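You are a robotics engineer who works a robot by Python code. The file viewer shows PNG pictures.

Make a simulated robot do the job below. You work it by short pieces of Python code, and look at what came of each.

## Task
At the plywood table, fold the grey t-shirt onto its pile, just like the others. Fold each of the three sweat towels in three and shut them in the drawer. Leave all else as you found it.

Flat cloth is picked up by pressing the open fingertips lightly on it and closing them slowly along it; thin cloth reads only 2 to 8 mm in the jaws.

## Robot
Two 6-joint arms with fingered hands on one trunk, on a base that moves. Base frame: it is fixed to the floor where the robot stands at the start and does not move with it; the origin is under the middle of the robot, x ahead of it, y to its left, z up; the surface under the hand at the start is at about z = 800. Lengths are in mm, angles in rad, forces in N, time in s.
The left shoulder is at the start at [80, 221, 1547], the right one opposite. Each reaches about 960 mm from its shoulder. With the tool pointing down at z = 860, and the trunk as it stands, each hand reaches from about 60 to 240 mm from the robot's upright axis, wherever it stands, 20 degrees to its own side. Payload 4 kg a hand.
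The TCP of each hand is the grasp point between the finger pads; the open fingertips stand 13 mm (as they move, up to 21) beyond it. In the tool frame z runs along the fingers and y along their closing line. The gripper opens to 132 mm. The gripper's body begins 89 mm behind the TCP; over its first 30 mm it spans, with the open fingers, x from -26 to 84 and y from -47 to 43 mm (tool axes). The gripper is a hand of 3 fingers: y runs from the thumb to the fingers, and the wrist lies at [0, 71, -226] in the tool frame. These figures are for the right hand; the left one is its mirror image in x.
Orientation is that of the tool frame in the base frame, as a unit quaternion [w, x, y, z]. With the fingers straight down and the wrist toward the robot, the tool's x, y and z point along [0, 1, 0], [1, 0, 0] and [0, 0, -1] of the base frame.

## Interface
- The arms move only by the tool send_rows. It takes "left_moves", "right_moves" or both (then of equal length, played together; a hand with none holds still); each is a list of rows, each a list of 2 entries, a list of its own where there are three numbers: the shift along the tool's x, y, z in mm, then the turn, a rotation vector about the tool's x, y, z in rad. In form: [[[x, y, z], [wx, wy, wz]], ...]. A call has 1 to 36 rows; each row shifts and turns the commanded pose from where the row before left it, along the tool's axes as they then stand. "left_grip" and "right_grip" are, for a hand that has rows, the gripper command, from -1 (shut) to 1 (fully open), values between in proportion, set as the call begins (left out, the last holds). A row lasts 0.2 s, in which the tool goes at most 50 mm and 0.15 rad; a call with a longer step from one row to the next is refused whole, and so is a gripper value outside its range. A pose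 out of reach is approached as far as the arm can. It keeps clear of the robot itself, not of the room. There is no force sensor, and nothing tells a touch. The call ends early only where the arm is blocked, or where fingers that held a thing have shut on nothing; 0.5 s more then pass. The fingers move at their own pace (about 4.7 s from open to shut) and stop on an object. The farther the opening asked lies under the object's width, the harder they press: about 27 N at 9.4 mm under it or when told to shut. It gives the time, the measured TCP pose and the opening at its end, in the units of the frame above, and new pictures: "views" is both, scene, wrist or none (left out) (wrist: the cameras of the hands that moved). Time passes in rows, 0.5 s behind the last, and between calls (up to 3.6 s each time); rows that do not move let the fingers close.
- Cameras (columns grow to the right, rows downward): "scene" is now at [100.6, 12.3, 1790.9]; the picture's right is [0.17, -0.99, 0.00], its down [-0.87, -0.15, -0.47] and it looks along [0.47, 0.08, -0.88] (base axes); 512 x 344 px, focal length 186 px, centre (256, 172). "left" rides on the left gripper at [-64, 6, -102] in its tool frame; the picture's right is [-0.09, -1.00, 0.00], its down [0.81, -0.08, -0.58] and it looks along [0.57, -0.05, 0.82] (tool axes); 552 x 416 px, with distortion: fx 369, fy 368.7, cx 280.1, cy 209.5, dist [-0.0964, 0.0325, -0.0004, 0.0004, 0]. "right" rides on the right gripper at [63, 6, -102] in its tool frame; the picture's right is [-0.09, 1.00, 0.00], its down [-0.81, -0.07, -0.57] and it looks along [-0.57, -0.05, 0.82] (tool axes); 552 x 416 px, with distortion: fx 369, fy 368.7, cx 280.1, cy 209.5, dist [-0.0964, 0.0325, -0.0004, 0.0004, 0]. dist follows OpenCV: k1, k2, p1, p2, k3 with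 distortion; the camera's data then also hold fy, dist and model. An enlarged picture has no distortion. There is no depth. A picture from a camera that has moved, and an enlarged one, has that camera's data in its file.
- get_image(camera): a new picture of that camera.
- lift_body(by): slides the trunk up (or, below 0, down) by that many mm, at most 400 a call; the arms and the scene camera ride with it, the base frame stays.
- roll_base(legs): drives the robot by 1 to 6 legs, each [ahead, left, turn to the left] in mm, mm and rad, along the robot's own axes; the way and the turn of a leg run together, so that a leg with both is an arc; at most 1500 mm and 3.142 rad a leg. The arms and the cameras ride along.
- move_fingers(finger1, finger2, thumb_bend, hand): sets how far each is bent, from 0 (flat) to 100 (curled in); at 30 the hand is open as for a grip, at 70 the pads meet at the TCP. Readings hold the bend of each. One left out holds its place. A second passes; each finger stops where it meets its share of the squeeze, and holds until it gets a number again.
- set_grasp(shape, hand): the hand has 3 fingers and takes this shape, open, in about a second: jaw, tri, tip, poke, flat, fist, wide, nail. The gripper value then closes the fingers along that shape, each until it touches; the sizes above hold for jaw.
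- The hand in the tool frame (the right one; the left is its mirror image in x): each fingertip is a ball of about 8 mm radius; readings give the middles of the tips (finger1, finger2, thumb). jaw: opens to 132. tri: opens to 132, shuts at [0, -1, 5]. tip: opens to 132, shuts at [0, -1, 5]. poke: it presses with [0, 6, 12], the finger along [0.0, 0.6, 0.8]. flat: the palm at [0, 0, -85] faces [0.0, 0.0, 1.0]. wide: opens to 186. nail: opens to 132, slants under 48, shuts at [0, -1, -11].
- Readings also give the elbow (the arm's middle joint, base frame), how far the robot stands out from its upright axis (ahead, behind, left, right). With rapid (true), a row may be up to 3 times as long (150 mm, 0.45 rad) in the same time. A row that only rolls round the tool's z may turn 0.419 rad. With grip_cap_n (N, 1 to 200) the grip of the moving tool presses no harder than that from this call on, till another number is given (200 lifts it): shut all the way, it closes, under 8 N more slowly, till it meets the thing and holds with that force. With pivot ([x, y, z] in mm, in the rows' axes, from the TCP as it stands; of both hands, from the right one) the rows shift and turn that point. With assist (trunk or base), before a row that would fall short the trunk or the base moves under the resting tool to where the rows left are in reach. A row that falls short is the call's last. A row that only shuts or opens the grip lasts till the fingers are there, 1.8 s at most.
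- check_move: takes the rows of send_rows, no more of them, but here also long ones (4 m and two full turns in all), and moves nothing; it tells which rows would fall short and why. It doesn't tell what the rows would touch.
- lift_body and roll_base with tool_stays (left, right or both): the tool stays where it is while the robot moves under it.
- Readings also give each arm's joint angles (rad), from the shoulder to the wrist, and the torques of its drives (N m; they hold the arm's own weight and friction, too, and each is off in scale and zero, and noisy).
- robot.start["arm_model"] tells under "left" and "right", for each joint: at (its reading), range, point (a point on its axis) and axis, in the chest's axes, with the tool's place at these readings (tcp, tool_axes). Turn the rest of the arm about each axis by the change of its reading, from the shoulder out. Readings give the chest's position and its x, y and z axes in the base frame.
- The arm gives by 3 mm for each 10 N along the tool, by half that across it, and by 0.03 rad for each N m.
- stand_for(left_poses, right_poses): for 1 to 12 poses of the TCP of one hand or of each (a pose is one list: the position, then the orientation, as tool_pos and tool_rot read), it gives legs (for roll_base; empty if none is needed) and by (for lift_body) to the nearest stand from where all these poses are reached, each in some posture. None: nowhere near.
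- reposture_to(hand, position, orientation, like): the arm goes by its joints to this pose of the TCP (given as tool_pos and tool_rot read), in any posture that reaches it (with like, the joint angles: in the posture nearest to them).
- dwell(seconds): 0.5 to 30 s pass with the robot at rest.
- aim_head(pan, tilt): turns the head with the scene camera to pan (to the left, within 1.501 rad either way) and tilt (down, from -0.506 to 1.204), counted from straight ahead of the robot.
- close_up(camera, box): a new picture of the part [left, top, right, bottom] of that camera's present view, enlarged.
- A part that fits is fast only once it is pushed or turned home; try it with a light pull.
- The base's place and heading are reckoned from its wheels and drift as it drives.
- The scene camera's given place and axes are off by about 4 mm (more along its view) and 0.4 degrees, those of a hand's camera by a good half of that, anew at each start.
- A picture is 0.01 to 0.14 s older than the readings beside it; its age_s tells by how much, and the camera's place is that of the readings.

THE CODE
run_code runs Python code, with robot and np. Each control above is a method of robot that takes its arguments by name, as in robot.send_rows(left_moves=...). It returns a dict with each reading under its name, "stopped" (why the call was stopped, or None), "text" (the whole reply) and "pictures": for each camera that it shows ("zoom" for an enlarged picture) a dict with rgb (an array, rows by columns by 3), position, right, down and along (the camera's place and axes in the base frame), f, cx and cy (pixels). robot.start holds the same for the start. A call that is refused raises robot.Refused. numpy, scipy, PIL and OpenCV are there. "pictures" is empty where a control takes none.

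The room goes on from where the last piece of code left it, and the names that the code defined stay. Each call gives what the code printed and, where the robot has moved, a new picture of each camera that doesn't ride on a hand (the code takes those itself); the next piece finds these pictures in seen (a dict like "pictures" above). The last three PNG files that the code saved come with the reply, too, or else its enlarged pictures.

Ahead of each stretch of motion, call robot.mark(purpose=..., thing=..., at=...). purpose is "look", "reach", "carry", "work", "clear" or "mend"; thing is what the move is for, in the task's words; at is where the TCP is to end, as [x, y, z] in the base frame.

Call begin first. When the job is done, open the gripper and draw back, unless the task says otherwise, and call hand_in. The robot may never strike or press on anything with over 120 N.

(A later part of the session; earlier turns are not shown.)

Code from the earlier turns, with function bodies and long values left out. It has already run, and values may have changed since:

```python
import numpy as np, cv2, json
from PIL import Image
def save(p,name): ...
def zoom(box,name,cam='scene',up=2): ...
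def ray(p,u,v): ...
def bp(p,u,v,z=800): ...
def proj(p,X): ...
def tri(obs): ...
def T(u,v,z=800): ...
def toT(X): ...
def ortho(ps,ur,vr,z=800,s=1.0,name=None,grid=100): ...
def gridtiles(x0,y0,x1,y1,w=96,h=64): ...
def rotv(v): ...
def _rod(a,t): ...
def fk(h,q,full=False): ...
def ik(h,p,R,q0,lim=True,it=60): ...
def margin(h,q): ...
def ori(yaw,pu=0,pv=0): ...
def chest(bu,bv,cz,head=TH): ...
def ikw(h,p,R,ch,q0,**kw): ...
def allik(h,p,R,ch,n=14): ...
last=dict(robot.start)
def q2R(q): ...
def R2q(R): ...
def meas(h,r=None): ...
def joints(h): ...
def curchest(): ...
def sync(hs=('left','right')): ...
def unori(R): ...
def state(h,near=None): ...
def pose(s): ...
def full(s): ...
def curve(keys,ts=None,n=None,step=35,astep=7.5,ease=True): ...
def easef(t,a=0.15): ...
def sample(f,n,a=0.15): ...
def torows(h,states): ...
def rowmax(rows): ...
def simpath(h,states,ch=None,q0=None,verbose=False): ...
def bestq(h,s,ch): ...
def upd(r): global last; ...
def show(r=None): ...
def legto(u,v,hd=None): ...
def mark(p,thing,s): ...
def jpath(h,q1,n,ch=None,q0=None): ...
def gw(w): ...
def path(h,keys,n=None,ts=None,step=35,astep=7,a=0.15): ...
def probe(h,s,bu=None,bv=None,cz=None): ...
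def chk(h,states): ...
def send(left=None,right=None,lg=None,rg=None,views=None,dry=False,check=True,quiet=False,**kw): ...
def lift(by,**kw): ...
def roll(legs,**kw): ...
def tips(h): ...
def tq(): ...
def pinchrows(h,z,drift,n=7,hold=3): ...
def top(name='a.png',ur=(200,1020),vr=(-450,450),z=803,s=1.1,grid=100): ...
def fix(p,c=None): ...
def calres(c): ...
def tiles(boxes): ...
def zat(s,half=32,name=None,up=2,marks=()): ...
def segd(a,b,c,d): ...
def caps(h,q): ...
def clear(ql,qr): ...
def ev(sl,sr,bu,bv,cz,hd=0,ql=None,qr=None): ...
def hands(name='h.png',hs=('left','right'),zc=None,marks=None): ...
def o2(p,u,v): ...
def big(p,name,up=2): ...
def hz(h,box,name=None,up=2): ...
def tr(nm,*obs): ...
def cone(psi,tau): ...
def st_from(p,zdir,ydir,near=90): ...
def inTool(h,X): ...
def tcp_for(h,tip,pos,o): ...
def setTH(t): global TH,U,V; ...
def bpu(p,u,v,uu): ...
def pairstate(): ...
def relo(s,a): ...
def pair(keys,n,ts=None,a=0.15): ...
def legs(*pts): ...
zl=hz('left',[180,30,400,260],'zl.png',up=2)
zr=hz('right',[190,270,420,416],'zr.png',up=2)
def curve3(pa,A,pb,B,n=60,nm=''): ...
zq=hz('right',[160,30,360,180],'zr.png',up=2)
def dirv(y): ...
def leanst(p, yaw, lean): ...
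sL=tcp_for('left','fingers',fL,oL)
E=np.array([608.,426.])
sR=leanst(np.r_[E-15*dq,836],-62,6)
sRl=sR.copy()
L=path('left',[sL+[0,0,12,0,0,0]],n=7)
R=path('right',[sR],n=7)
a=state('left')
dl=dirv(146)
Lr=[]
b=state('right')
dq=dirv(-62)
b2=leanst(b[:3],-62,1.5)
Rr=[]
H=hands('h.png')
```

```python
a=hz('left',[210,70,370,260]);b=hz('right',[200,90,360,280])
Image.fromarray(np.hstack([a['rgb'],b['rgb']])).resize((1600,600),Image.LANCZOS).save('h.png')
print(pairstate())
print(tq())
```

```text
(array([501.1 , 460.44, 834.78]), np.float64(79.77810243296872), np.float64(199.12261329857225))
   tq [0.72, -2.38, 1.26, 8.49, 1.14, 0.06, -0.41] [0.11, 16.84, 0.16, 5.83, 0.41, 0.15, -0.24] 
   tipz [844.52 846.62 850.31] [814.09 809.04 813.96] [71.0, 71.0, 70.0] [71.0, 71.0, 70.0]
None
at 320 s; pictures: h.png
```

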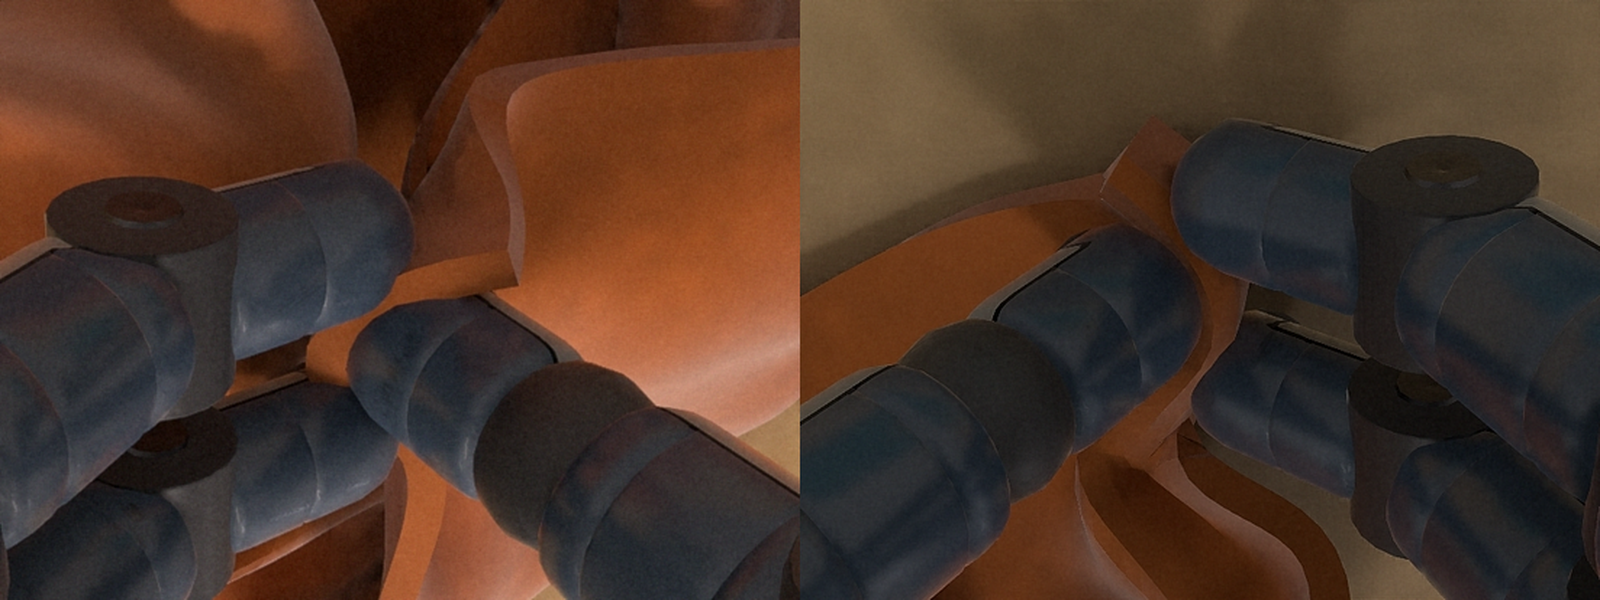

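```python
sync()
print(state('left'),state('right'),pairstate())
c0,Rc=curchest()
for dz in (0,50,105):
    ch=(c0+[0,0,dz],Rc)
    for z in (1260,1335):
        for h,s,q0 in (('left',[835,270,z,50,62,-14],None),('right',[835,30,z,-150,50,14],None)):
            pass
K=[[505,445,930,76,205, 66,-2,-20,-142,8,-2],[560,330,1080,45,222, 60,25,-16,-146,22,6],[700,190,1240,10,230, 53,52,-14,-150,42,12],[835,150,1335,0,234, 50,66,-14,-150,56,14]]
L,R=pair(K,30)
for dz in (0,50,105):
    ch=(c0+[0,0,dz],Rc)
    print(dz,simpath('left',L,ch),'\n',simpath('right',R,ch))
send(L,R,dry=True)
```

```text
[399.57 478.72 852.6  145.94  19.98 -13.52] [598.62 442.44 817.   -62.1    6.34   5.05] (array([499.09, 460.58, 834.8 ]), np.float64(79.66960945838058), np.float64(202.32461540801197))
0 {'q': array([-0.04,  0.75,  1.86,  0.73, -1.81,  1.04]), 'margin': array([0.82, 0.6 , 0.  , 1.75, 0.  , 1.24]), 'err': np.float64(0.1645), 'elbow': 1049, 'dq': np.float64(0.1)} 
 {'q': array([-0.02,  0.58,  1.97,  0.53, -0.93,  2.62]), 'margin': array([1.12, 1.4 , 0.35, 2.06, 0.52, 0.34]), 'err': np.float64(0.0003), 'elbow': 1077, 'dq': np.float64(0.14)}
50 {'q': array([-0.04,  0.65,  1.86,  0.72, -1.73,  0.97]), 'margin': array([0.82, 0.58, 0.  , 1.75, 0.12, 1.38]), 'err': np.float64(0.0159), 'elbow': 1099, 'dq': np.float64(0.16)} 
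 {'q': array([-0.01,  0.53,  1.96,  0.57, -0.88, -3.  ]), 'margin': array([1.12, 1.06, 0.14, 1.98, 0.6 , 0.  ]), 'err': np.float64(2.0796), 'elbow': 1124, 'dq': np.float64(4.28)}
105 {'q': array([-0.04,  0.54,  1.84,  0.71, -1.64,  0.89]), 'margin': array([0.82, 0.58, 0.1 , 1.74, 0.26, 1.51]), 'err': np.float64(0.0001), 'elbow': 1154, 'dq': np.float64(0.36)} 
 {'q': array([-0.02,  0.39,  1.9 ,  0.66, -0.72,  2.42]), 'margin': array([1.11, 1.27, 0.39, 2.01, 0.72, 0.54]), 'err': np.float64(0.195), 'elbow': 1163, 'dq': np.float64(0.29)}
left 30 rows max [32.22  0.13] {'q': array([-0.04,  0.75,  1.86,  0.73, -1.81,  1.04]), 'margin': array([0.82, 0.6 , 0.  , 1.75, 0.  , 1.24]), 'err': np.float64(0.1645), 'elbow': 1049, 'dq': np.float64(0.1)}
right 30 rows max [35.97  0.11] {'q': array([-0.02,  0.58,  1.97,  0.53, -0.93,  2.62]), 'margin': array([1.12, 1.4 , 0.35, 2.06, 0.52, 0.34]), 'err': np.float64(0.0003), 'elbow': 1077, 'dq': np.float64(0.14)}
left hand would fall short: row 2, 3, 4, 5, 6, 7, 8, 9, 10, 11, 12, 13 (row 2: the arm would meet the robot's body; short by 7.0 mm and 0.017 rad; another posture of the arm reaches the last pose; with assist the robot looks for a place from which the rows are in reach)
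at 324 s; pictures: scene
```

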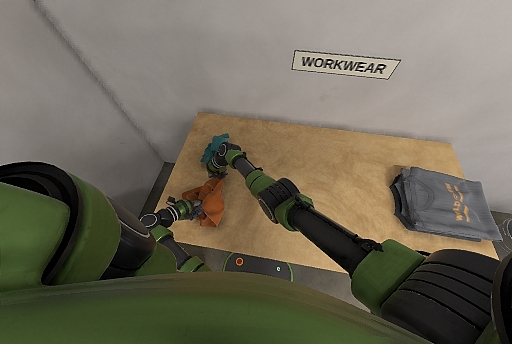

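```python
mark('work','orange sweat towel',[499,460,940])
lift(105)
H=hands('h.png');zs=zat([490,470,860],half=36,name='z.png')
K=[[545,390,1000,60,212, 66,8,-18,-142,14,2],[610,290,1110,34,224, 58,30,-16,-146,28,8],[720,190,1245,10,230, 53,50,-14,-150,42,12],[835,150,1335,0,234, 50,62,-14,-150,50,14]]
L,R=pair(K,26)
send(L,R,dry=True)
```

```text
left T [400.2 479.1 957.2 145.9  20.  -13.5] err [0. 0. 0.] w 0.0 q [ 1.06 -0.5   2.04  1.12 -1.61  1.51]
right T [598.3 441.9 920.1 -62.1   6.3   5.1] err [0. 0. 0.] w 0.0 q [-0.76  0.75  0.52  0.78 -1.07  1.45]
base [ 87. 182.] -0.024 cz 1530.7 t 325.7 stopped None
left 26 rows max [31.25  0.12] {'q': array([-0.04,  0.58,  1.81,  0.72, -1.71,  0.94]), 'margin': array([0.84, 0.65, 0.2 , 1.75, 0.22, 1.46]), 'err': np.float64(0.0001), 'elbow': 1154, 'dq': np.float64(0.12)}
right 26 rows max [35.97  0.1 ] {'q': array([-0.02,  0.45,  1.89,  0.6 , -0.84,  2.53]), 'margin': array([1.12, 1.3 , 0.47, 1.98, 0.74, 0.47]), 'err': np.float64(0.0003), 'elbow': 1166, 'dq': np.float64(0.18)}
left hand would fall short: row 2, 3, 4, 5, 6, 7, 8, 9, 10, 11 (row 2: the arm would meet the robot's body; short by 7.0 mm and 0.052 rad; another posture of the arm reaches the last pose; with assist the robot looks for a place from which the rows are in reach)
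at 327 s; pictures: scene, h.png, z.png
```

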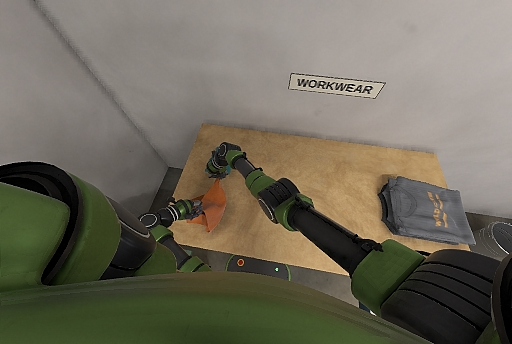

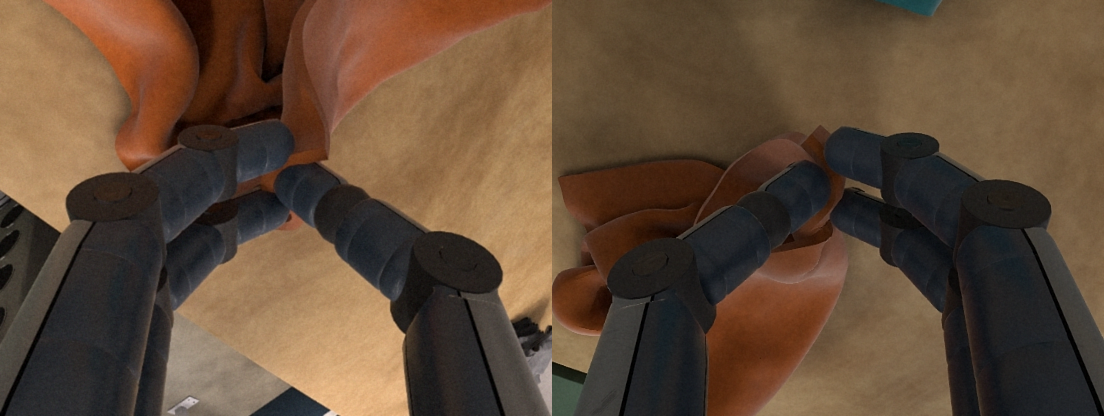

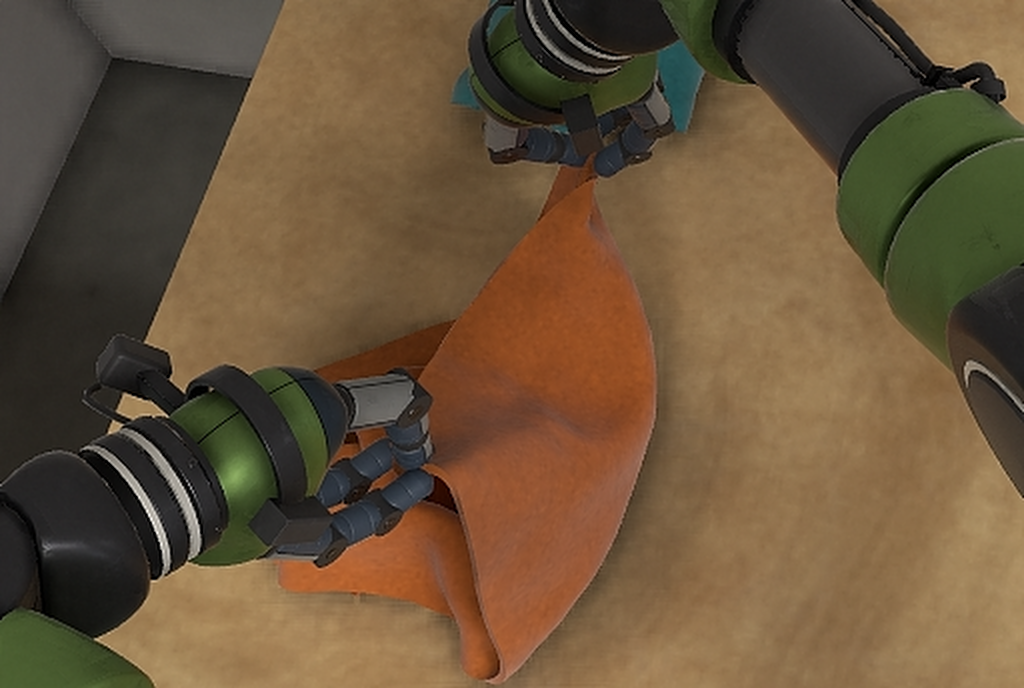

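```python
opts={
'a':[[560,370,965,58,212, 66,-6,-22,-142,10,0],[650,270,1080,32,224, 58,18,-18,-146,26,8],[750,185,1235,9,230, 53,46,-14,-150,42,12],[835,150,1335,0,234, 50,62,-14,-150,50,14]],
'b':[[550,360,960,58,212, 66,-8,-18,-142,10,0],[640,260,1070,32,224, 58,14,-14,-146,26,8],[750,180,1235,9,230, 53,44,-14,-150,42,12],[835,150,1335,0,234, 50,62,-14,-150,50,14]]}
for k,K in opts.items():
    L,R=pair(K,26);print(k);send(L,R,dry=True)
```

```text
a
left 26 rows max [31.24  0.12] {'q': array([-0.04,  0.58,  1.81,  0.72, -1.71,  0.94]), 'margin': array([0.84, 0.66, 0.45, 1.75, 0.2 , 1.42]), 'err': np.float64(0.0001), 'elbow': 1154, 'dq': np.float64(0.1)}
right 26 rows max [35.89  0.1 ] {'q': array([-0.02,  0.45,  1.89,  0.6 , -0.84,  2.53]), 'margin': array([1.12, 1.36, 0.45, 1.96, 0.78, 0.47]), 'err': np.float64(0.0003), 'elbow': 1173, 'dq': np.float64(0.16)}
left hand would fall short: row 2, 3, 4, 5, 6, 7, 8, 9, 10, 11, 12 (row 2: the arm would meet the robot's body; short by 8.0 mm and 0.035 rad; another posture of the arm reaches the last pose; with assist the robot looks for a place from which the rows are in reach)
b
left 26 rows max [31.81  0.13] {'q': array([-0.04,  0.58,  1.81,  0.72, -1.71,  0.94]), 'margin': array([0.84, 0.66, 0.47, 1.75, 0.17, 1.33]), 'err': np.float64(0.0001), 'elbow': 1154, 'dq': np.float64(0.11)}
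right 26 rows max [36.73  0.11] {'q': array([-0.02,  0.45,  1.89,  0.6 , -0.84,  2.53]), 'margin': array([1.12, 1.34, 0.46, 1.94, 0.77, 0.47]), 'err': np.float64(0.0003), 'elbow': 1170, 'dq': np.float64(0.17)}
left hand would fall short: row 2, 3, 4, 5, 6, 7, 8, 9, 10, 11, 12 (row 2: the arm would meet the robot's body; short by 9.0 mm and 0.035 rad; another posture of the arm reaches the last pose; with assist the robot looks for a place from which the rows are in reach)
at 330 s; pictures: scene
```

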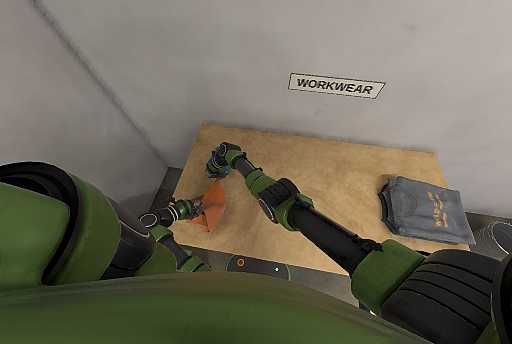

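```python
print(last['left_elbow'],toT(np.array(last['left_elbow'])))
simpath('left',L[:14],verbose=True)
s0=state('left')
for dlt in ([40,0,0,0,0,0],[0,-40,0,0,0,0],[0,40,0,0,0,0],[0,0,30,0,0,0],[0,0,0,-15,0,0],[0,0,0,0,-7,0],[0,0,0,0,0,7],[0,0,0,0,0,-7]):
    st=[s0+np.array(dlt)*t for t in (.34,.67,1)]
    r=simpath('left',st);print(dlt,r['q'],chk('left',st)[:110])
```

```text
[56.0, 283.0, 1184.0] [  96.36  271.92 1184.  ]
[402. 477. 956. 145.  20. -14.] [ 1.03 -0.49  2.03  1.11 -1.6   1.52] 0.0 [  92.  278. 1182.]
[407. 470. 954. 143.  19. -14.] [ 0.98 -0.48  2.02  1.11 -1.59  1.53] 0.0 [  88.  284. 1181.]
[415. 459. 952. 139.  17. -15.] [ 0.9  -0.46  2.01  1.09 -1.58  1.55] 0.0 [  84.  296. 1178.]
[428. 444. 952. 134.  15. -16.] [ 0.79 -0.43  2.    1.08 -1.57  1.57] 0.0 [  80.  313. 1174.]
[444. 429. 954. 129.  13. -16.] [ 0.68 -0.39  1.99  1.06 -1.57  1.6 ] 0.0 [  83.  332. 1170.]
[461. 415. 961. 124.  11. -16.] [ 0.58 -0.34  1.98  1.04 -1.58  1.64] 0.0 [  91.  350. 1165.]
[479. 404. 972. 118.  10. -15.] [ 0.49 -0.3   1.98  1.01 -1.6   1.66] 0.0 [ 103.  366. 1161.]
[499. 393. 988. 112.  10. -13.] [ 0.4  -0.25  2.01  0.98 -1.62  1.67] 0.0 [ 117.  378. 1158.]
[ 519.  383. 1007.  106.   11.  -10.] [ 0.32 -0.2   2.03  0.93 -1.65  1.67] 0.0 [ 133.  388. 1156.]
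[ 540.  373. 1028.  100.   13.   -8.] [ 0.25 -0.15  2.06  0.89 -1.68  1.65] 0.0 [ 150.  394. 1154.]
[ 561.  364. 1050.   95.   16.   -6.] [ 0.19 -0.1   2.08  0.85 -1.71  1.63] 0.0 [ 169.  399. 1154.]
[ 581.  355. 1071.   90.   19.   -4.] [ 0.15 -0.05  2.09  0.83 -1.74  1.6 ] 0.0 [ 189.  401. 1155.]
[ 602.  346. 1091.   85.   23.   -4.] [ 0.11  0.01  2.09  0.81 -1.77  1.56] 0.0 [ 209.  402. 1156.]
[ 622.  337. 1113.   81.   26.   -3.] [ 0.08  0.06  2.09  0.79 -1.79  1.52] 0.0 [ 229.  402. 1159.]
[40, 0, 0, 0, 0, 0] [ 0.89 -0.43  1.99  1.12 -1.47  1.61] left hand would fall short: row 1, 2, 3 (row 1: the arm would meet the robot's body; short by 9.0 mm and 0.0 r
[0, -40, 0, 0, 0, 0] [ 0.92 -0.58  2.08  1.12 -1.47  1.54] left hand would fall short: row 1, 2, 3 (row 1: the arm would meet the robot's body; short by 11.0 mm and 0.0 
[0, 40, 0, 0, 0, 0] [ 1.13 -0.4   1.97  1.11 -1.7   1.51] every row is in reach
[0, 0, 30, 0, 0, 0] [ 1.04 -0.5   2.13  1.12 -1.64  1.6 ] every row is in reach
[0, 0, 0, -15, 0, 0] [ 1.03 -0.44  2.01  1.1  -1.77  1.35] every row is in reach
[0, 0, 0, 0, -7, 0] [ 0.95 -0.46  2.05  1.02 -1.59  1.67] every row is in reach
[0, 0, 0, 0, 0, 7] [ 0.98 -0.55  2.09  1.05 -1.48  1.48] every row is in reach
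[0, 0, 0, 0, 0, -7] [ 1.09 -0.43  1.96  1.18 -1.7   1.58] every row is in reach
at 334 s; pictures: scene
```

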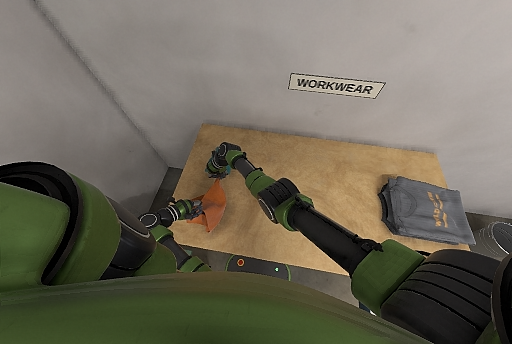

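```python
def both(KL,KR,n,ts=None,a=0.15):
    return path('left',KL,n=n,ts=ts,a=a),path('right',KR,n=n,ts=ts,a=a)
KL=[[462,520,1010,120,20,-10],[560,500,1130,92,30,-4],[680,410,1260,66,48,-8],[835,267,1335,50,62,-14]]
KR=[[605,395,990,-85,10,6],[650,305,1125,-112,20,12],[730,188,1260,-135,38,14],[835,33,1335,-150,50,14]]
L,R=both(KL,KR,28,ts=[0,1,2.1,3.3,4.6])
print([round(np.linalg.norm(l[:3]-r[:3])) for l,r in zip(L,R)])
simpath('left',L[:16],verbose=True)
send(L,R,dry=True)
```

```text
[204, 202, 199, 196, 194, 193, 191, 191, 192, 196, 202, 208, 215, 221, 224, 225, 226, 226, 227, 229, 230, 232, 232, 233, 233, 234, 234, 234]
[401. 481. 958. 145.  20. -13.] [ 1.04 -0.49  2.03  1.12 -1.61  1.52] 0.0 [  95.  278. 1182.]
[405. 485. 960. 144.  20. -13.] [ 1.04 -0.47  2.03  1.11 -1.63  1.51] 0.0002 [  98.  284. 1179.]
[411. 493. 964. 141.  20. -13.] [ 1.03 -0.44  2.02  1.11 -1.66  1.49] 0.0 [ 102.  294. 1175.]
[420. 502. 971. 136.  20. -12.] [ 1.01 -0.39  2.02  1.1  -1.7   1.47] 0.0 [ 109.  308. 1170.]
[432. 511. 981. 131.  20. -12.] [ 0.98 -0.35  2.02  1.1  -1.75  1.45] 0.0 [ 116.  324. 1165.]
[445. 517. 993. 126.  20. -11.] [ 0.94 -0.3   2.02  1.09 -1.79  1.44] 0.0 [ 123.  339. 1161.]
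[ 458.  520. 1006.  121.   20.  -10.] [ 0.9  -0.26  2.04  1.08 -1.83  1.43] 0.0 [ 131.  353. 1159.]
[ 473.  520. 1021.  116.   20.   -9.] [ 0.85 -0.22  2.05  1.07 -1.86  1.42] 0.0 [ 138.  366. 1157.]
[ 489.  518. 1040.  111.   21.   -8.] [ 0.8  -0.19  2.08  1.06 -1.89  1.41] 0.0 [ 146.  376. 1155.]
[ 506.  514. 1062.  106.   23.   -7.] [ 0.75 -0.15  2.12  1.05 -1.91  1.4 ] 0.0 [ 155.  387. 1154.]
[ 524.  510. 1085.  101.   25.   -5.] [ 0.7  -0.11  2.15  1.04 -1.93  1.39] 0.0 [ 166.  397. 1154.]
[ 542.  505. 1109.   96.   28.   -4.] [ 0.65 -0.06  2.18  1.04 -1.96  1.38] 0.0 [ 180.  407. 1154.]
[ 561.  500. 1131.   92.   30.   -4.] [ 0.61 -0.01  2.19  1.04 -1.98  1.36] 0.0 [ 196.  417. 1155.]
[ 579.  492. 1153.   87.   33.   -4.] [ 0.57  0.04  2.2   1.04 -2.    1.35] 0.0 [ 212.  426. 1158.]
[ 598.  480. 1176.   83.   35.   -5.] [ 0.52  0.08  2.21  1.05 -2.01  1.33] 0.0024 [ 229.  432. 1160.]
[ 616.  465. 1198.   78.   39.   -5.] [ 0.47  0.13  2.22  1.04 -2.01  1.3 ] 0.0047 [ 246.  436. 1164.]
left 28 rows max [34.   0.1] {'q': array([-0.04,  0.58,  1.81,  0.72, -1.71,  0.94]), 'margin': array([0.82, 0.67, 0.35, 1.75, 0.  , 1.48]), 'err': np.float64(0.0047), 'elbow': 1154, 'dq': np.float64(0.06)}
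right 28 rows max [32.76  0.1 ] {'q': array([-0.02,  0.45,  1.89,  0.6 , -0.84,  2.53]), 'margin': array([1.12, 1.39, 0.43, 2.07, 0.89, 0.4 ]), 'err': np.float64(0.0002), 'elbow': 1179, 'dq': np.float64(0.14)}
every row is in reach
at 338 s; pictures: scene
```

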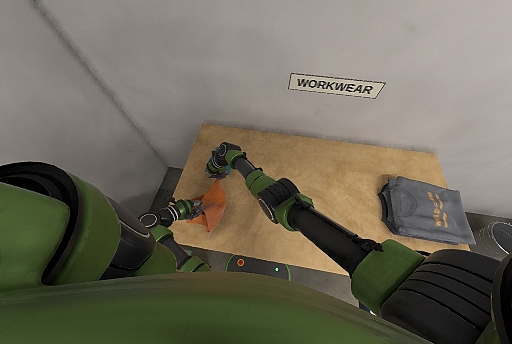

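```python
KL=[[462,515,1010,121,21,-8],[552,478,1135,94,36,0],[668,378,1270,68,54,-5],[835,265,1335,50,62,-14]]
KR=[[605,385,990,-85,10,6],[645,285,1130,-112,20,12],[715,160,1270,-135,38,14],[835,35,1335,-150,50,14]]
L,R=both(KL,KR,28,ts=[0,1,2.1,3.4,4.7])
send(L,R,dry=True)
r=simpath('left',L)
if r['err']<0.002:
    mark('work','orange sweat towel',[835,150,1335])
    send(L,R)
    H=hands('h.png');zs=zat([835,150,1130],half=70,name='z.png')
```

```text
left 28 rows max [32.95  0.11] {'q': array([-0.04,  0.58,  1.81,  0.72, -1.7 ,  0.94]), 'margin': array([0.83, 0.67, 0.21, 1.75, 0.15, 1.48]), 'err': np.float64(0.0002), 'elbow': 1154, 'dq': np.float64(0.09)}
right 28 rows max [34.75  0.1 ] {'q': array([-0.02,  0.45,  1.89,  0.59, -0.84,  2.53]), 'margin': array([1.12, 1.38, 0.44, 2.08, 0.86, 0.41]), 'err': np.float64(0.0002), 'elbow': 1175, 'dq': np.float64(0.15)}
every row is in reach
left T [ 835.5  264.9 1334.7   50.3   61.8  -13.9] err [ 0.5 -0.1 -0.3] w 0.0 q [-0.04  0.58  1.84  0.72 -1.72  0.95]
right T [ 834.2   36.1 1335.7 -150.1   50.    13.9] err [-0.8  1.1  0.7] w 0.0 q [-0.03  0.43  1.93  0.58 -0.85  2.55]
base [ 87. 182.] -0.024 cz 1530.6 t 348.6 stopped None
at 349 s; pictures: scene, h.png, z.png
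```

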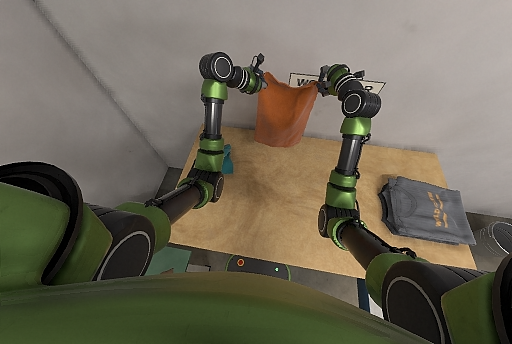

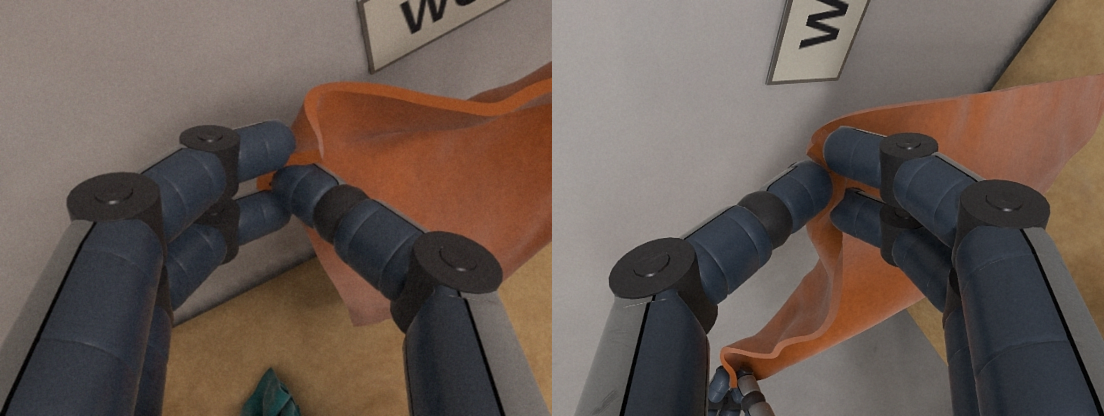

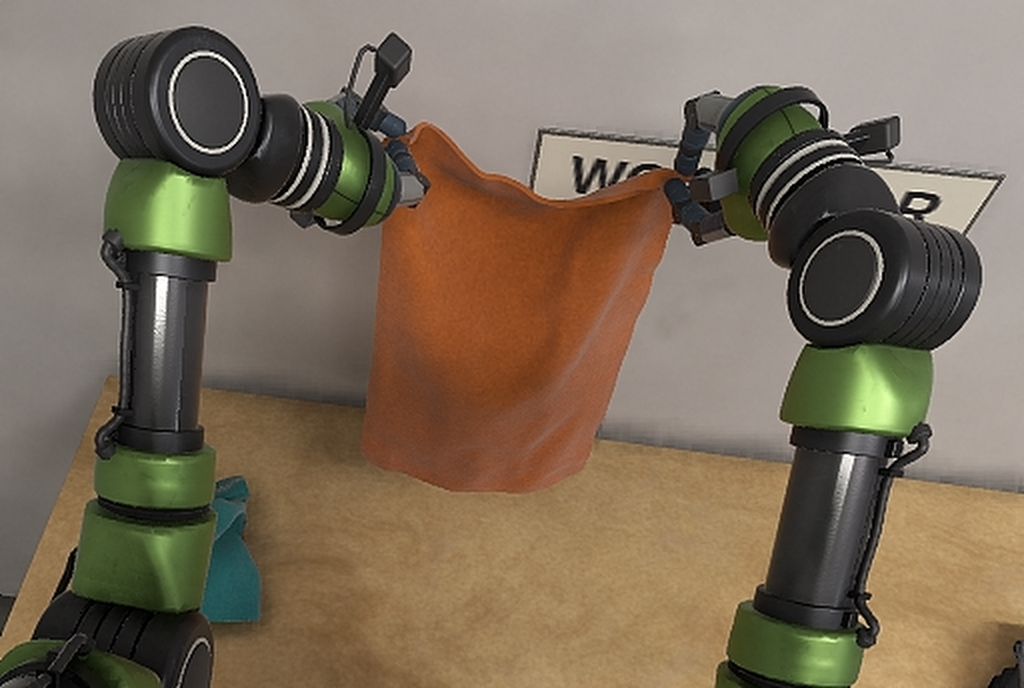

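```python
tr('BL',o2(zs,363,455),(H['left'],354,326))
for pt in [(363,455),(420,482),(500,493),(583,472)]:
    print(pt,[toT(bp(*o2(zs,*pt),z)).round() for z in (905,930)])
c0,Rc=curchest()
print(state('left'),state('right'),pairstate())
```

```text
BL [871.5 295.3 906.7] [0.3 0. ] [-0.4  0.3]
(363, 455) [array([873., 296., 905.]), array([853., 293., 930.])]
(420, 482) [array([843., 223., 905.]), array([824., 222., 930.])]
(500, 493) [array([840., 128., 905.]), array([822., 129., 930.])]
(583, 472) [array([886.,  31., 905.]), array([866.,  36., 930.])]
[ 835.  265. 1335.   50.   62.  -14.] [ 835.   35. 1335. -150.   50.   14.] (array([ 835.,  150., 1335.]), np.float64(-0.0), np.float64(230.00000000000006))
at 349 s; pictures: none, as the robot has not moved
```

```python
mark('work','orange sweat towel',[835,150,1230])
lift(-105)
K=[[775,150,1155,0,244, 55,58,-12,-151,44,12],[600,150,1000,0,248, 65,42,-8,-153,28,8],[435,150,885,0,248, 72,28,-6,-155,14,5]]
L,R=pair(K,22)
send(L,R,dry=True)
```

```text
left T [ 835.3  264.8 1230.4   50.3   61.8  -13.9] err [0. 0. 0.] w 0.0 q [-0.04  0.58  1.84  0.72 -1.72  0.96]
right T [ 835.    35.6 1230.8 -150.1   50.    14. ] err [0. 0. 0.] w 0.0 q [-0.02  0.44  1.93  0.58 -0.85  2.55]
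base [ 87. 182.] -0.024 cz 1425.5 t 351.0 stopped None
left 22 rows max [28.66  0.04] {'q': array([-0.16, -0.54,  2.23,  0.72, -1.36,  1.22]), 'margin': array([1.7 , 0.61, 0.33, 2.13, 0.3 , 1.78]), 'err': np.float64(0.0002), 'elbow': 1049, 'dq': np.float64(0.06)}
right 22 rows max [28.66  0.04] {'q': array([-0.16, -0.62,  2.26,  0.34, -0.74,  2.69]), 'margin': array([1.71, 0.53, 0.29, 2.28, 1.1 , 0.31]), 'err': np.float64(0.0002), 'elbow': 1049, 'dq': np.float64(0.06)}
every row is in reach
at 351 s; pictures: scene
```

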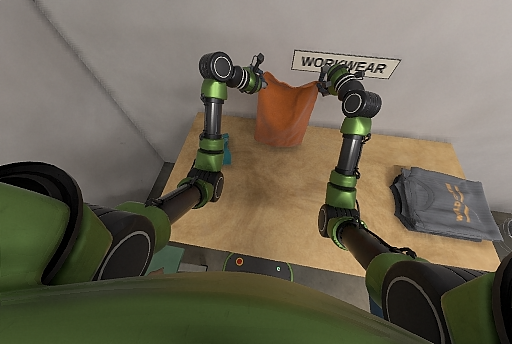

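```python
mark('work','orange sweat towel',[435,150,885])
send(L,R)
H=hands('h.png');S=top('a.png',ur=(330,950),vr=(-100,400),z=804,s=1.6,grid=50)
```

```text
left T [435.7 276.1 883.1  71.7  28.3  -6. ] err [ 0.7  2.1 -1.9] w 0.0 q [-0.16 -0.55  2.22  0.72 -1.36  1.2 ]
right T [ 435.3   24.1  883.2 -154.7   14.2    5.1] err [ 0.3 -1.9 -1.8] w 0.0 q [-0.14 -0.62  2.26  0.37 -0.73  2.65]
base [ 87. 182.] -0.024 cz 1425.6 t 356.8 stopped None
at 358 s; pictures: scene, h.png, a.png
```

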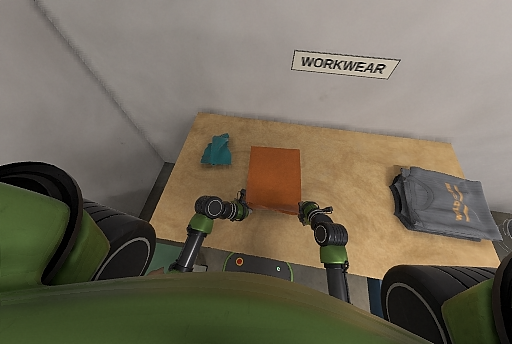

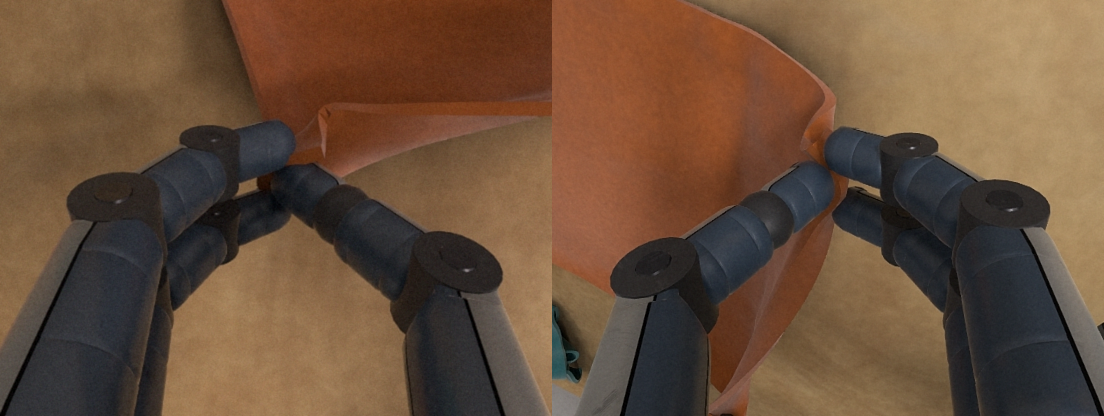

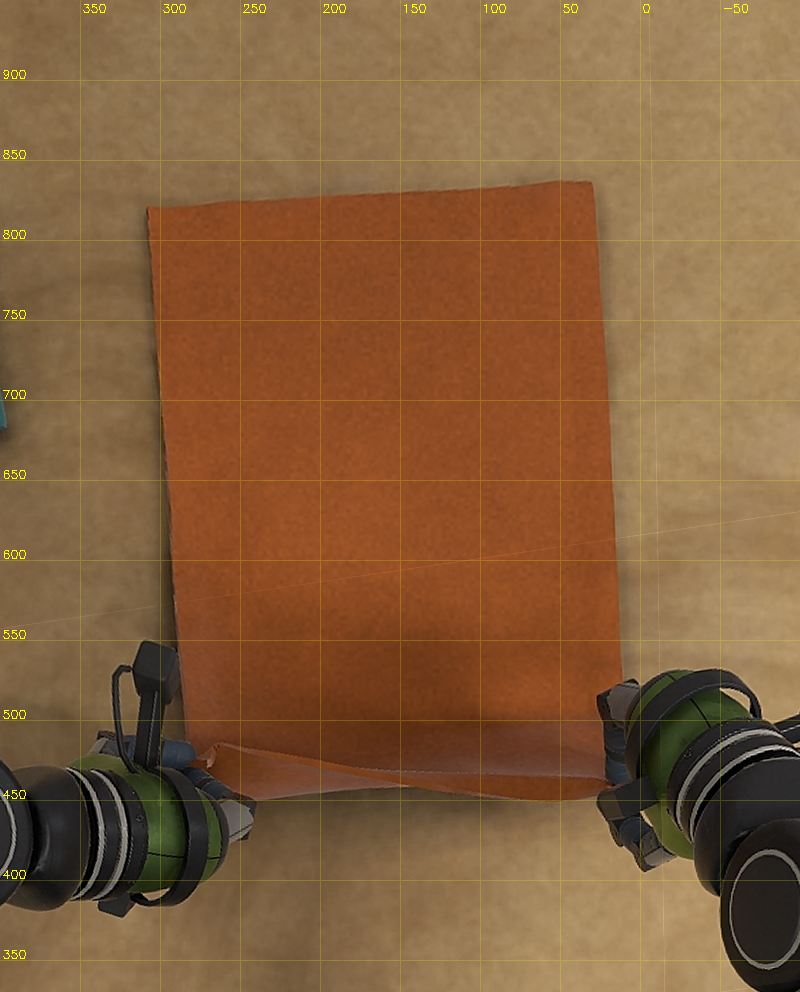

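```python
K=[[480,153,905,2,248, 73,22,-9,-154,6,7],[537,156,916,4,248, 74,14,-13,-153,-3,10],[595,160,880,6,249, 75,7,-17,-152,-11,12],[648,163,832,6.5,249, 76,2,-20,-152,-18,14]]
L,R=pair(K,16)
send(L,R,dry=True)
mark('work','orange sweat towel',[648,163,832])
send(L,R)
H=hands('h.png');S=top('a.png',ur=(430,900),vr=(-100,400),z=808,s=1.8,grid=50)
```

```text
left 16 rows max [18.81  0.05] {'q': array([ 0.09,  0.23,  1.31,  1.03, -1.65,  1.35]), 'margin': array([1.71, 0.63, 0.35, 1.83, 0.28, 1.51]), 'err': np.float64(0.0002), 'elbow': 1049, 'dq': np.float64(0.1)}
right 16 rows max [20.6   0.06] {'q': array([-0.01,  0.4 ,  1.15,  0.58, -1.3 ,  2.57]), 'margin': array([1.72, 0.56, 0.31, 2.28, 0.61, 0.29]), 'err': np.float64(0.0), 'elbow': 1049, 'dq': np.float64(0.13)}
every row is in reach
left T [635.1 288.9 830.4  82.5   4.4 -19.3] err [ 1.2  2.2 -1.6] w 0.0 q [ 0.09  0.21  1.34  1.02 -1.65  1.36]
right T [ 663.3   38.2  830.5 -145.3  -19.5   11.5] err [ 1.2 -1.1 -1.5] w 0.0 q [-0.01  0.38  1.18  0.58 -1.31  2.57]
base [ 87. 182.] -0.024 cz 1425.6 t 365.8 stopped None
at 366 s; pictures: scene, h.png, a.png
```

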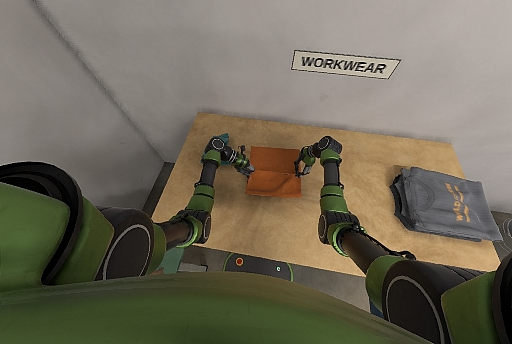

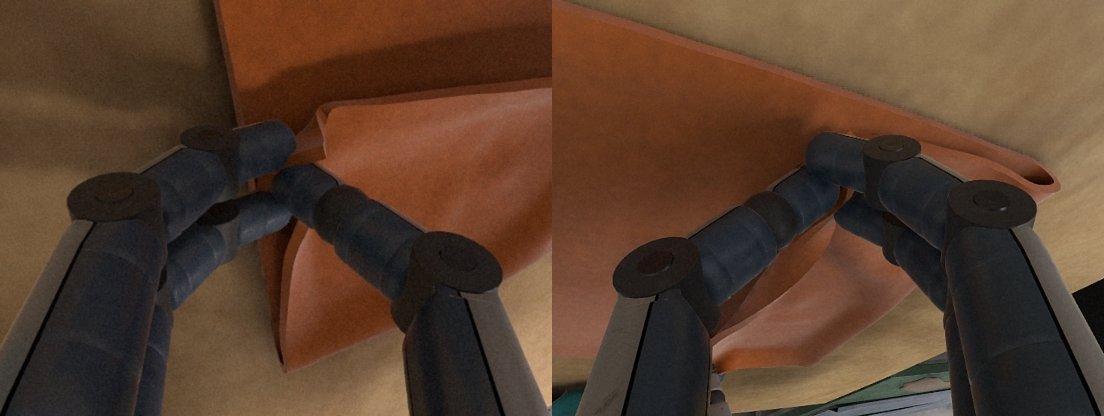

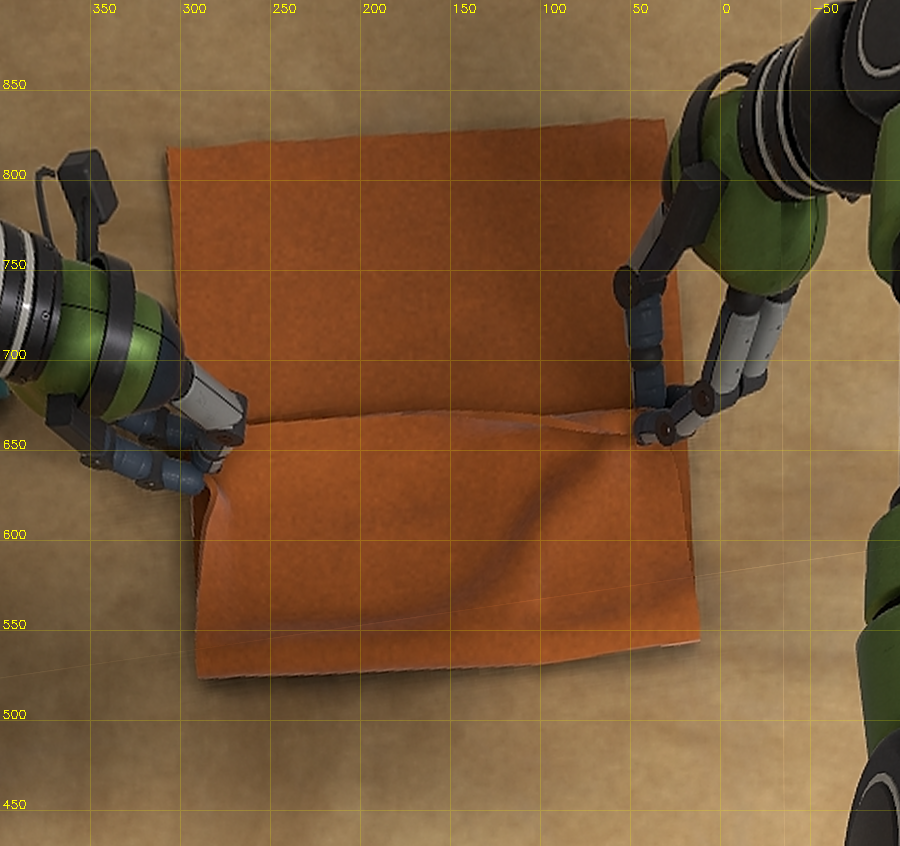

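```python
a=state('left');b=state('right')
ax=dirv(3.4);ay=dirv(93.4)
FL=np.array([819.5,307.5]);FR=np.array([836.5,30.5])
def fargrip(h,z):
    if h=='left': th=FL-38*ay+5*ax;yaw=154
    else: th=FR+38*ay+5*ax;yaw=-154
    s=leanst(np.r_[th+23*dirv(yaw),z],yaw,-2);return s
gL,gR=fargrip('left',835),fargrip('right',835);print(gL,gR)
for h,g in (('left',gL),('right',gR)):
    g=g.copy();g[2]=815;q,e=ikw(h,*pose(g),curchest(),joints(h));print(h,q,e,margin(h,q))
L=[a+[0,0,0,0,0,0],a+[0,1,1,0,0,0],a+[0,2,3,0,0,0],a+[1,4,6,0,0,0],a+[2,7,12,0,0,0],a+[4,10,20,0,0,0]]
R=[b+[0,0,0,0,0,0],b+[1,0,1,0,0,0],b+[3,0,3,0,0,0],b+[5,0,6,0,0,0],b+[8,0,12,0,0,0],b+[12,0,20,0,0,0]]
def frm(s0,keys,n,ts=None,a=0.15):
    return sample(curve([np.array(s0,float)]+[full(k) for k in keys],ts),n,a)
L+=frm(L[-1],[[700,300,880,112,4,-10],gL],14);R+=frm(R[-1],[[735,48,878,-150,-6,5],gR],14)
send(L,R,dry=True)
```

```text
[806.07 279.95 835.   154.    -1.8    0.88] [ 818.57   58.65  835.   -154.     -1.8    -0.88]
left [-0.14  0.67  0.68  0.28 -0.73  2.69] 4.8065852910510144e-05 [1.73 1.5  0.65 2.58 1.28 0.31]
right [-0.14  0.8   0.44  0.35 -0.63  2.59] 7.010641807284088e-05 [1.72 1.37 0.4  2.52 1.38 0.41]
Traceback (most recent call last):
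  File "code129", line 15, in <module>
    L+=frm(L[-1],[[700,300,880,112,4,-10],gL],14);R+=frm(R[-1],[[735,48,878,-150,-6,5],gR],14)
    ^^^^^^^^^^^^^^^^^^^^^^^^^^^^^^^^^^^^^^^^^^^^^
ValueError: operands could not be broadcast together with shapes (6,6) (14,6)
at 366 s; pictures: none, as the robot has not moved
```

```python
L=L[:6]+list(frm(L[5],[[700,300,880,112,4,-10],gL],14));R=R[:6]+list(frm(R[5],[[735,48,878,-150,-6,5],gR],14))
send(L,R,dry=True)
mark('clear','orange sweat towel',L[5])
send(L[:7],R[:7],lg=32,rg=32)
H=hands('h.png');zs=zat([650,160,810],half=30,name='z.png')
```

```text
left 20 rows max [19.64  0.11] {'q': array([-0.14,  0.64,  0.8 ,  0.25, -0.81,  2.73]), 'margin': array([1.73, 1.37, 0.76, 1.83, 0.31, 0.28]), 'err': np.float64(0.0002), 'elbow': 1068, 'dq': np.float64(0.14)}
right 20 rows max [16.27  0.06] {'q': array([-0.14,  0.73,  0.62,  0.3 , -0.74,  2.65]), 'margin': array([1.72, 1.43, 0.59, 2.28, 0.67, 0.31]), 'err': np.float64(0.0002), 'elbow': 1093, 'dq': np.float64(0.13)}
every row is in reach
left T [641.8 299.1 854.   83.7   4.2 -18.8] err [ 1.2  1.9 -0.5] w 33.7 q [ 0.1   0.22  1.4   1.02 -1.69  1.42]
right T [ 677.2   38.   853.5 -145.8  -18.7   11.3] err [ 0.4 -1.7 -0.8] w 32.6 q [-0.01  0.41  1.21  0.56 -1.34  2.61]
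base [ 87. 182.] -0.024 cz 1425.6 t 369.9 stopped None
at 370 s; pictures: scene, h.png, z.png
```

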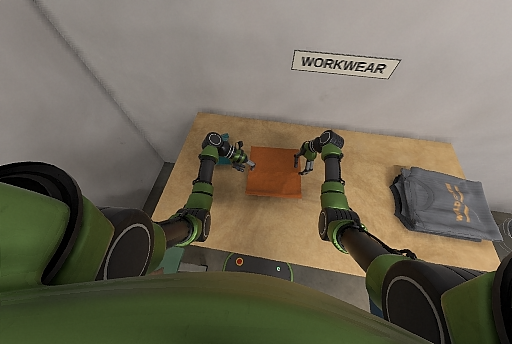

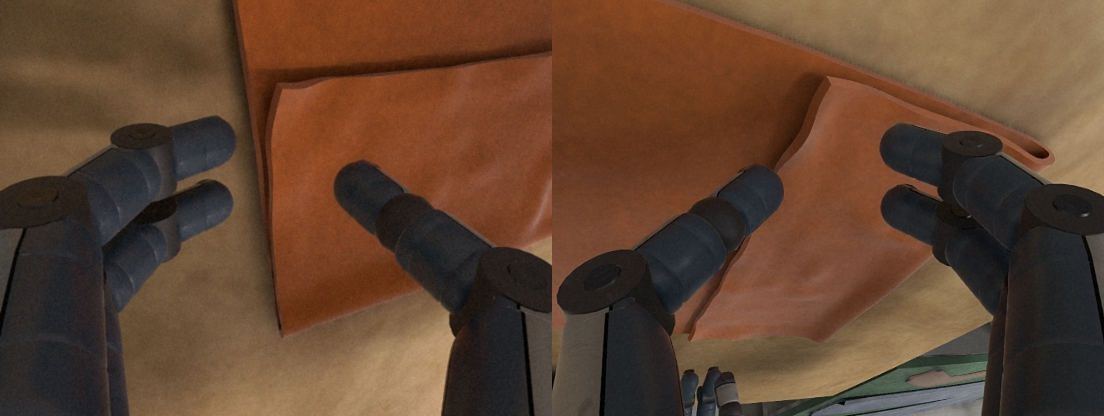

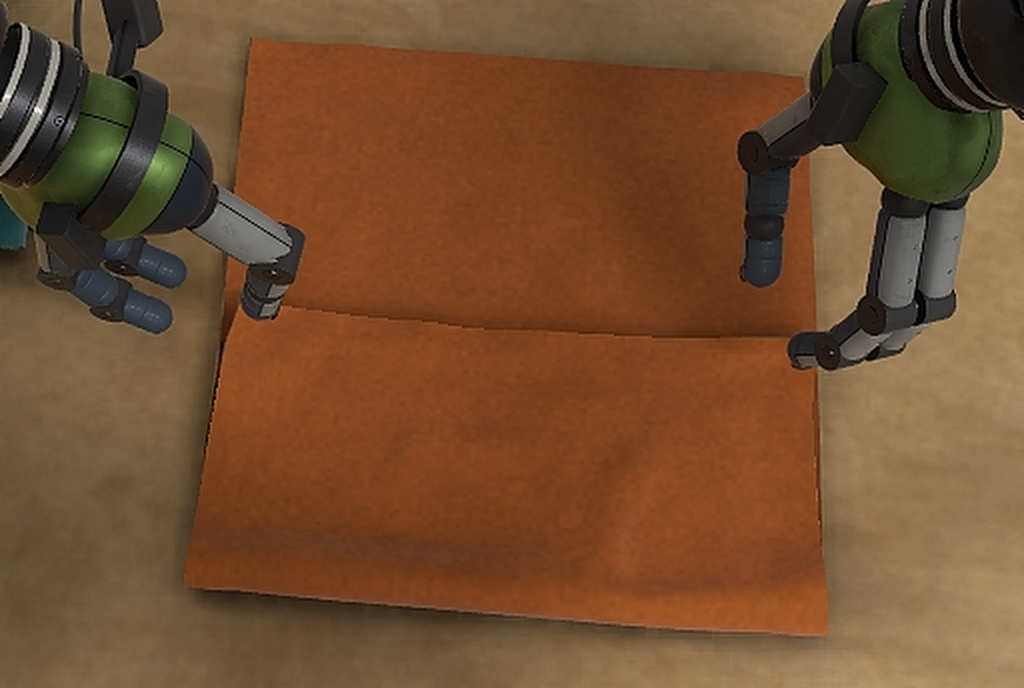

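```python
for nm,pt,z in [('FL',(252,40),805),('FR',(803,76),805),('eL',(243,303),812),('eM',(500,329),810),('eR',(790,337),810),('NL',(186,586),810),('NR',(828,634),810)]:
    print(nm,toT(bp(*o2(zs,*pt),z)).round(1))
print('eL cam',toT(bp(H['left'],281,89,812)).round(1),'eR cam',toT(bp(H['right'],279,84,812)).round(1))
mark('reach','orange sweat towel',gL)
L=path('left',[[715,298,872,116,3,-9],gL],n=12);R=path('right',[[745,48,868,-150,-7,5],gR],n=12)
send(L,R)
H=hands('h.png',zc=805)
print(tips('left'),tips('right'))
```

```text
FL [818.7 307.2 805. ]
FR [836.7  30.6 805. ]
eL [663.2 286.7 812. ]
eM [667.9 166.3 810. ]
eR [683.2  32.5 810. ]
NL [520.7 289.  810. ]
NR [538.8  11.  810. ]
eL cam [664.  283.7 812. ] eR cam [675.4  25.  812. ]
left T [807.8 281.3 833.9 153.7  -1.5   1.3] err [ 1.7  1.3 -1.1] w 33.7 q [-0.14  0.62  0.84  0.24 -0.82  2.73]
right T [ 819.8   57.5  833.9 -153.8   -1.7   -1.2] err [ 1.3 -1.2 -1.1] w 32.5 q [-0.14  0.7   0.68  0.29 -0.77  2.66]
base [ 87. 182.] -0.024 cz 1425.6 t 373.2 stopped None
[[791.61 303.27 829.51]
 [781.12 281.35 829.58]
 [829.56 271.02 829.11]] [[803.09  34.59 830.36]
 [792.58  57.73 830.3 ]
 [841.65  68.76 829.02]]
at 373 s; pictures: scene, h.png
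```

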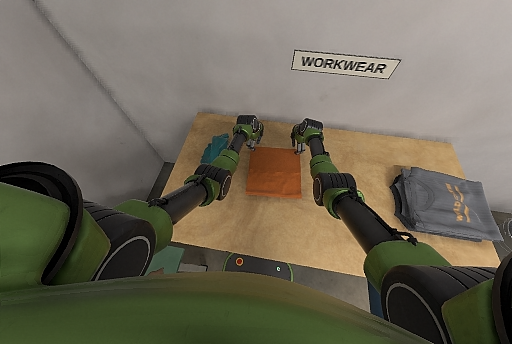

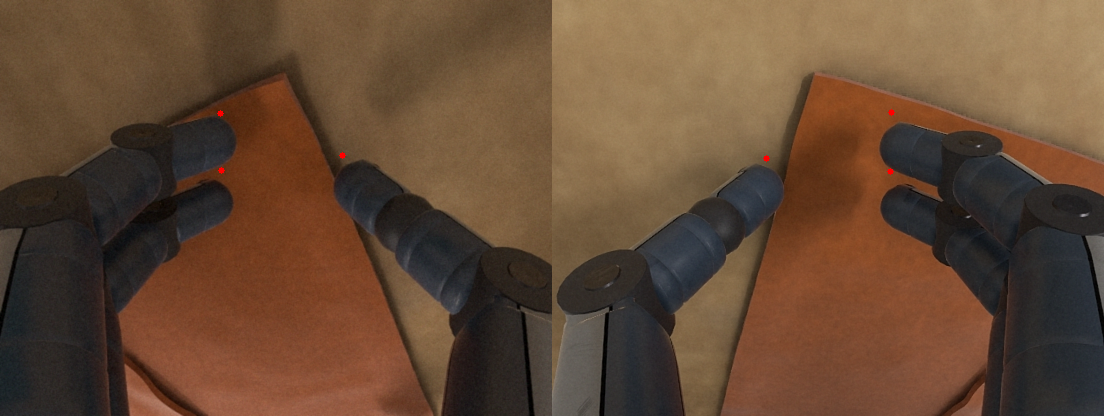

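```python
a=state('left');b=state('right')
a[:2]+=-4*ay-2.5*ax;b[:2]+=3*ay-2*ax;a[2]=b[2]=816
send(path('left',[a],n=4),path('right',[b],n=4));print(tips('left')[:,2],tips('right')[:,2])
send(pinchrows('left',815,-12,n=6),pinchrows('right',815,-12,n=6),lg=0,rg=0)
H=hands('h.png')
```

```text
left T [805.1 277.4 816.  153.7  -1.5   1.3] err [1.3 1.6 0. ] w 33.7 q [-0.14  0.63  0.75  0.26 -0.76  2.71]
right T [ 818.8   60.   816.1 -153.8   -1.6   -1.2] err [ 2.4 -1.6  0.1] w 32.8 q [-0.15  0.75  0.55  0.32 -0.68  2.62]
base [ 87. 182.] -0.024 cz 1425.7 t 374.6 stopped None
[811.61 811.68 811.21] [812.56 812.46 811.24]
left T [793.8 282.  816.2 153.7  -1.4   1.2] err [0.7 1.  1.2] w 0.0 q [-0.14  0.58  0.84  0.25 -0.79  2.72]
right T [ 807.5   55.9  816.2 -153.9   -1.5   -1.1] err [ 1.9 -0.4  1.2] w 0.0 q [-0.14  0.68  0.67  0.3  -0.73  2.64]
base [ 87. 182.] -0.024 cz 1425.6 t 377.1 stopped None
at 377 s; pictures: scene, h.png
```

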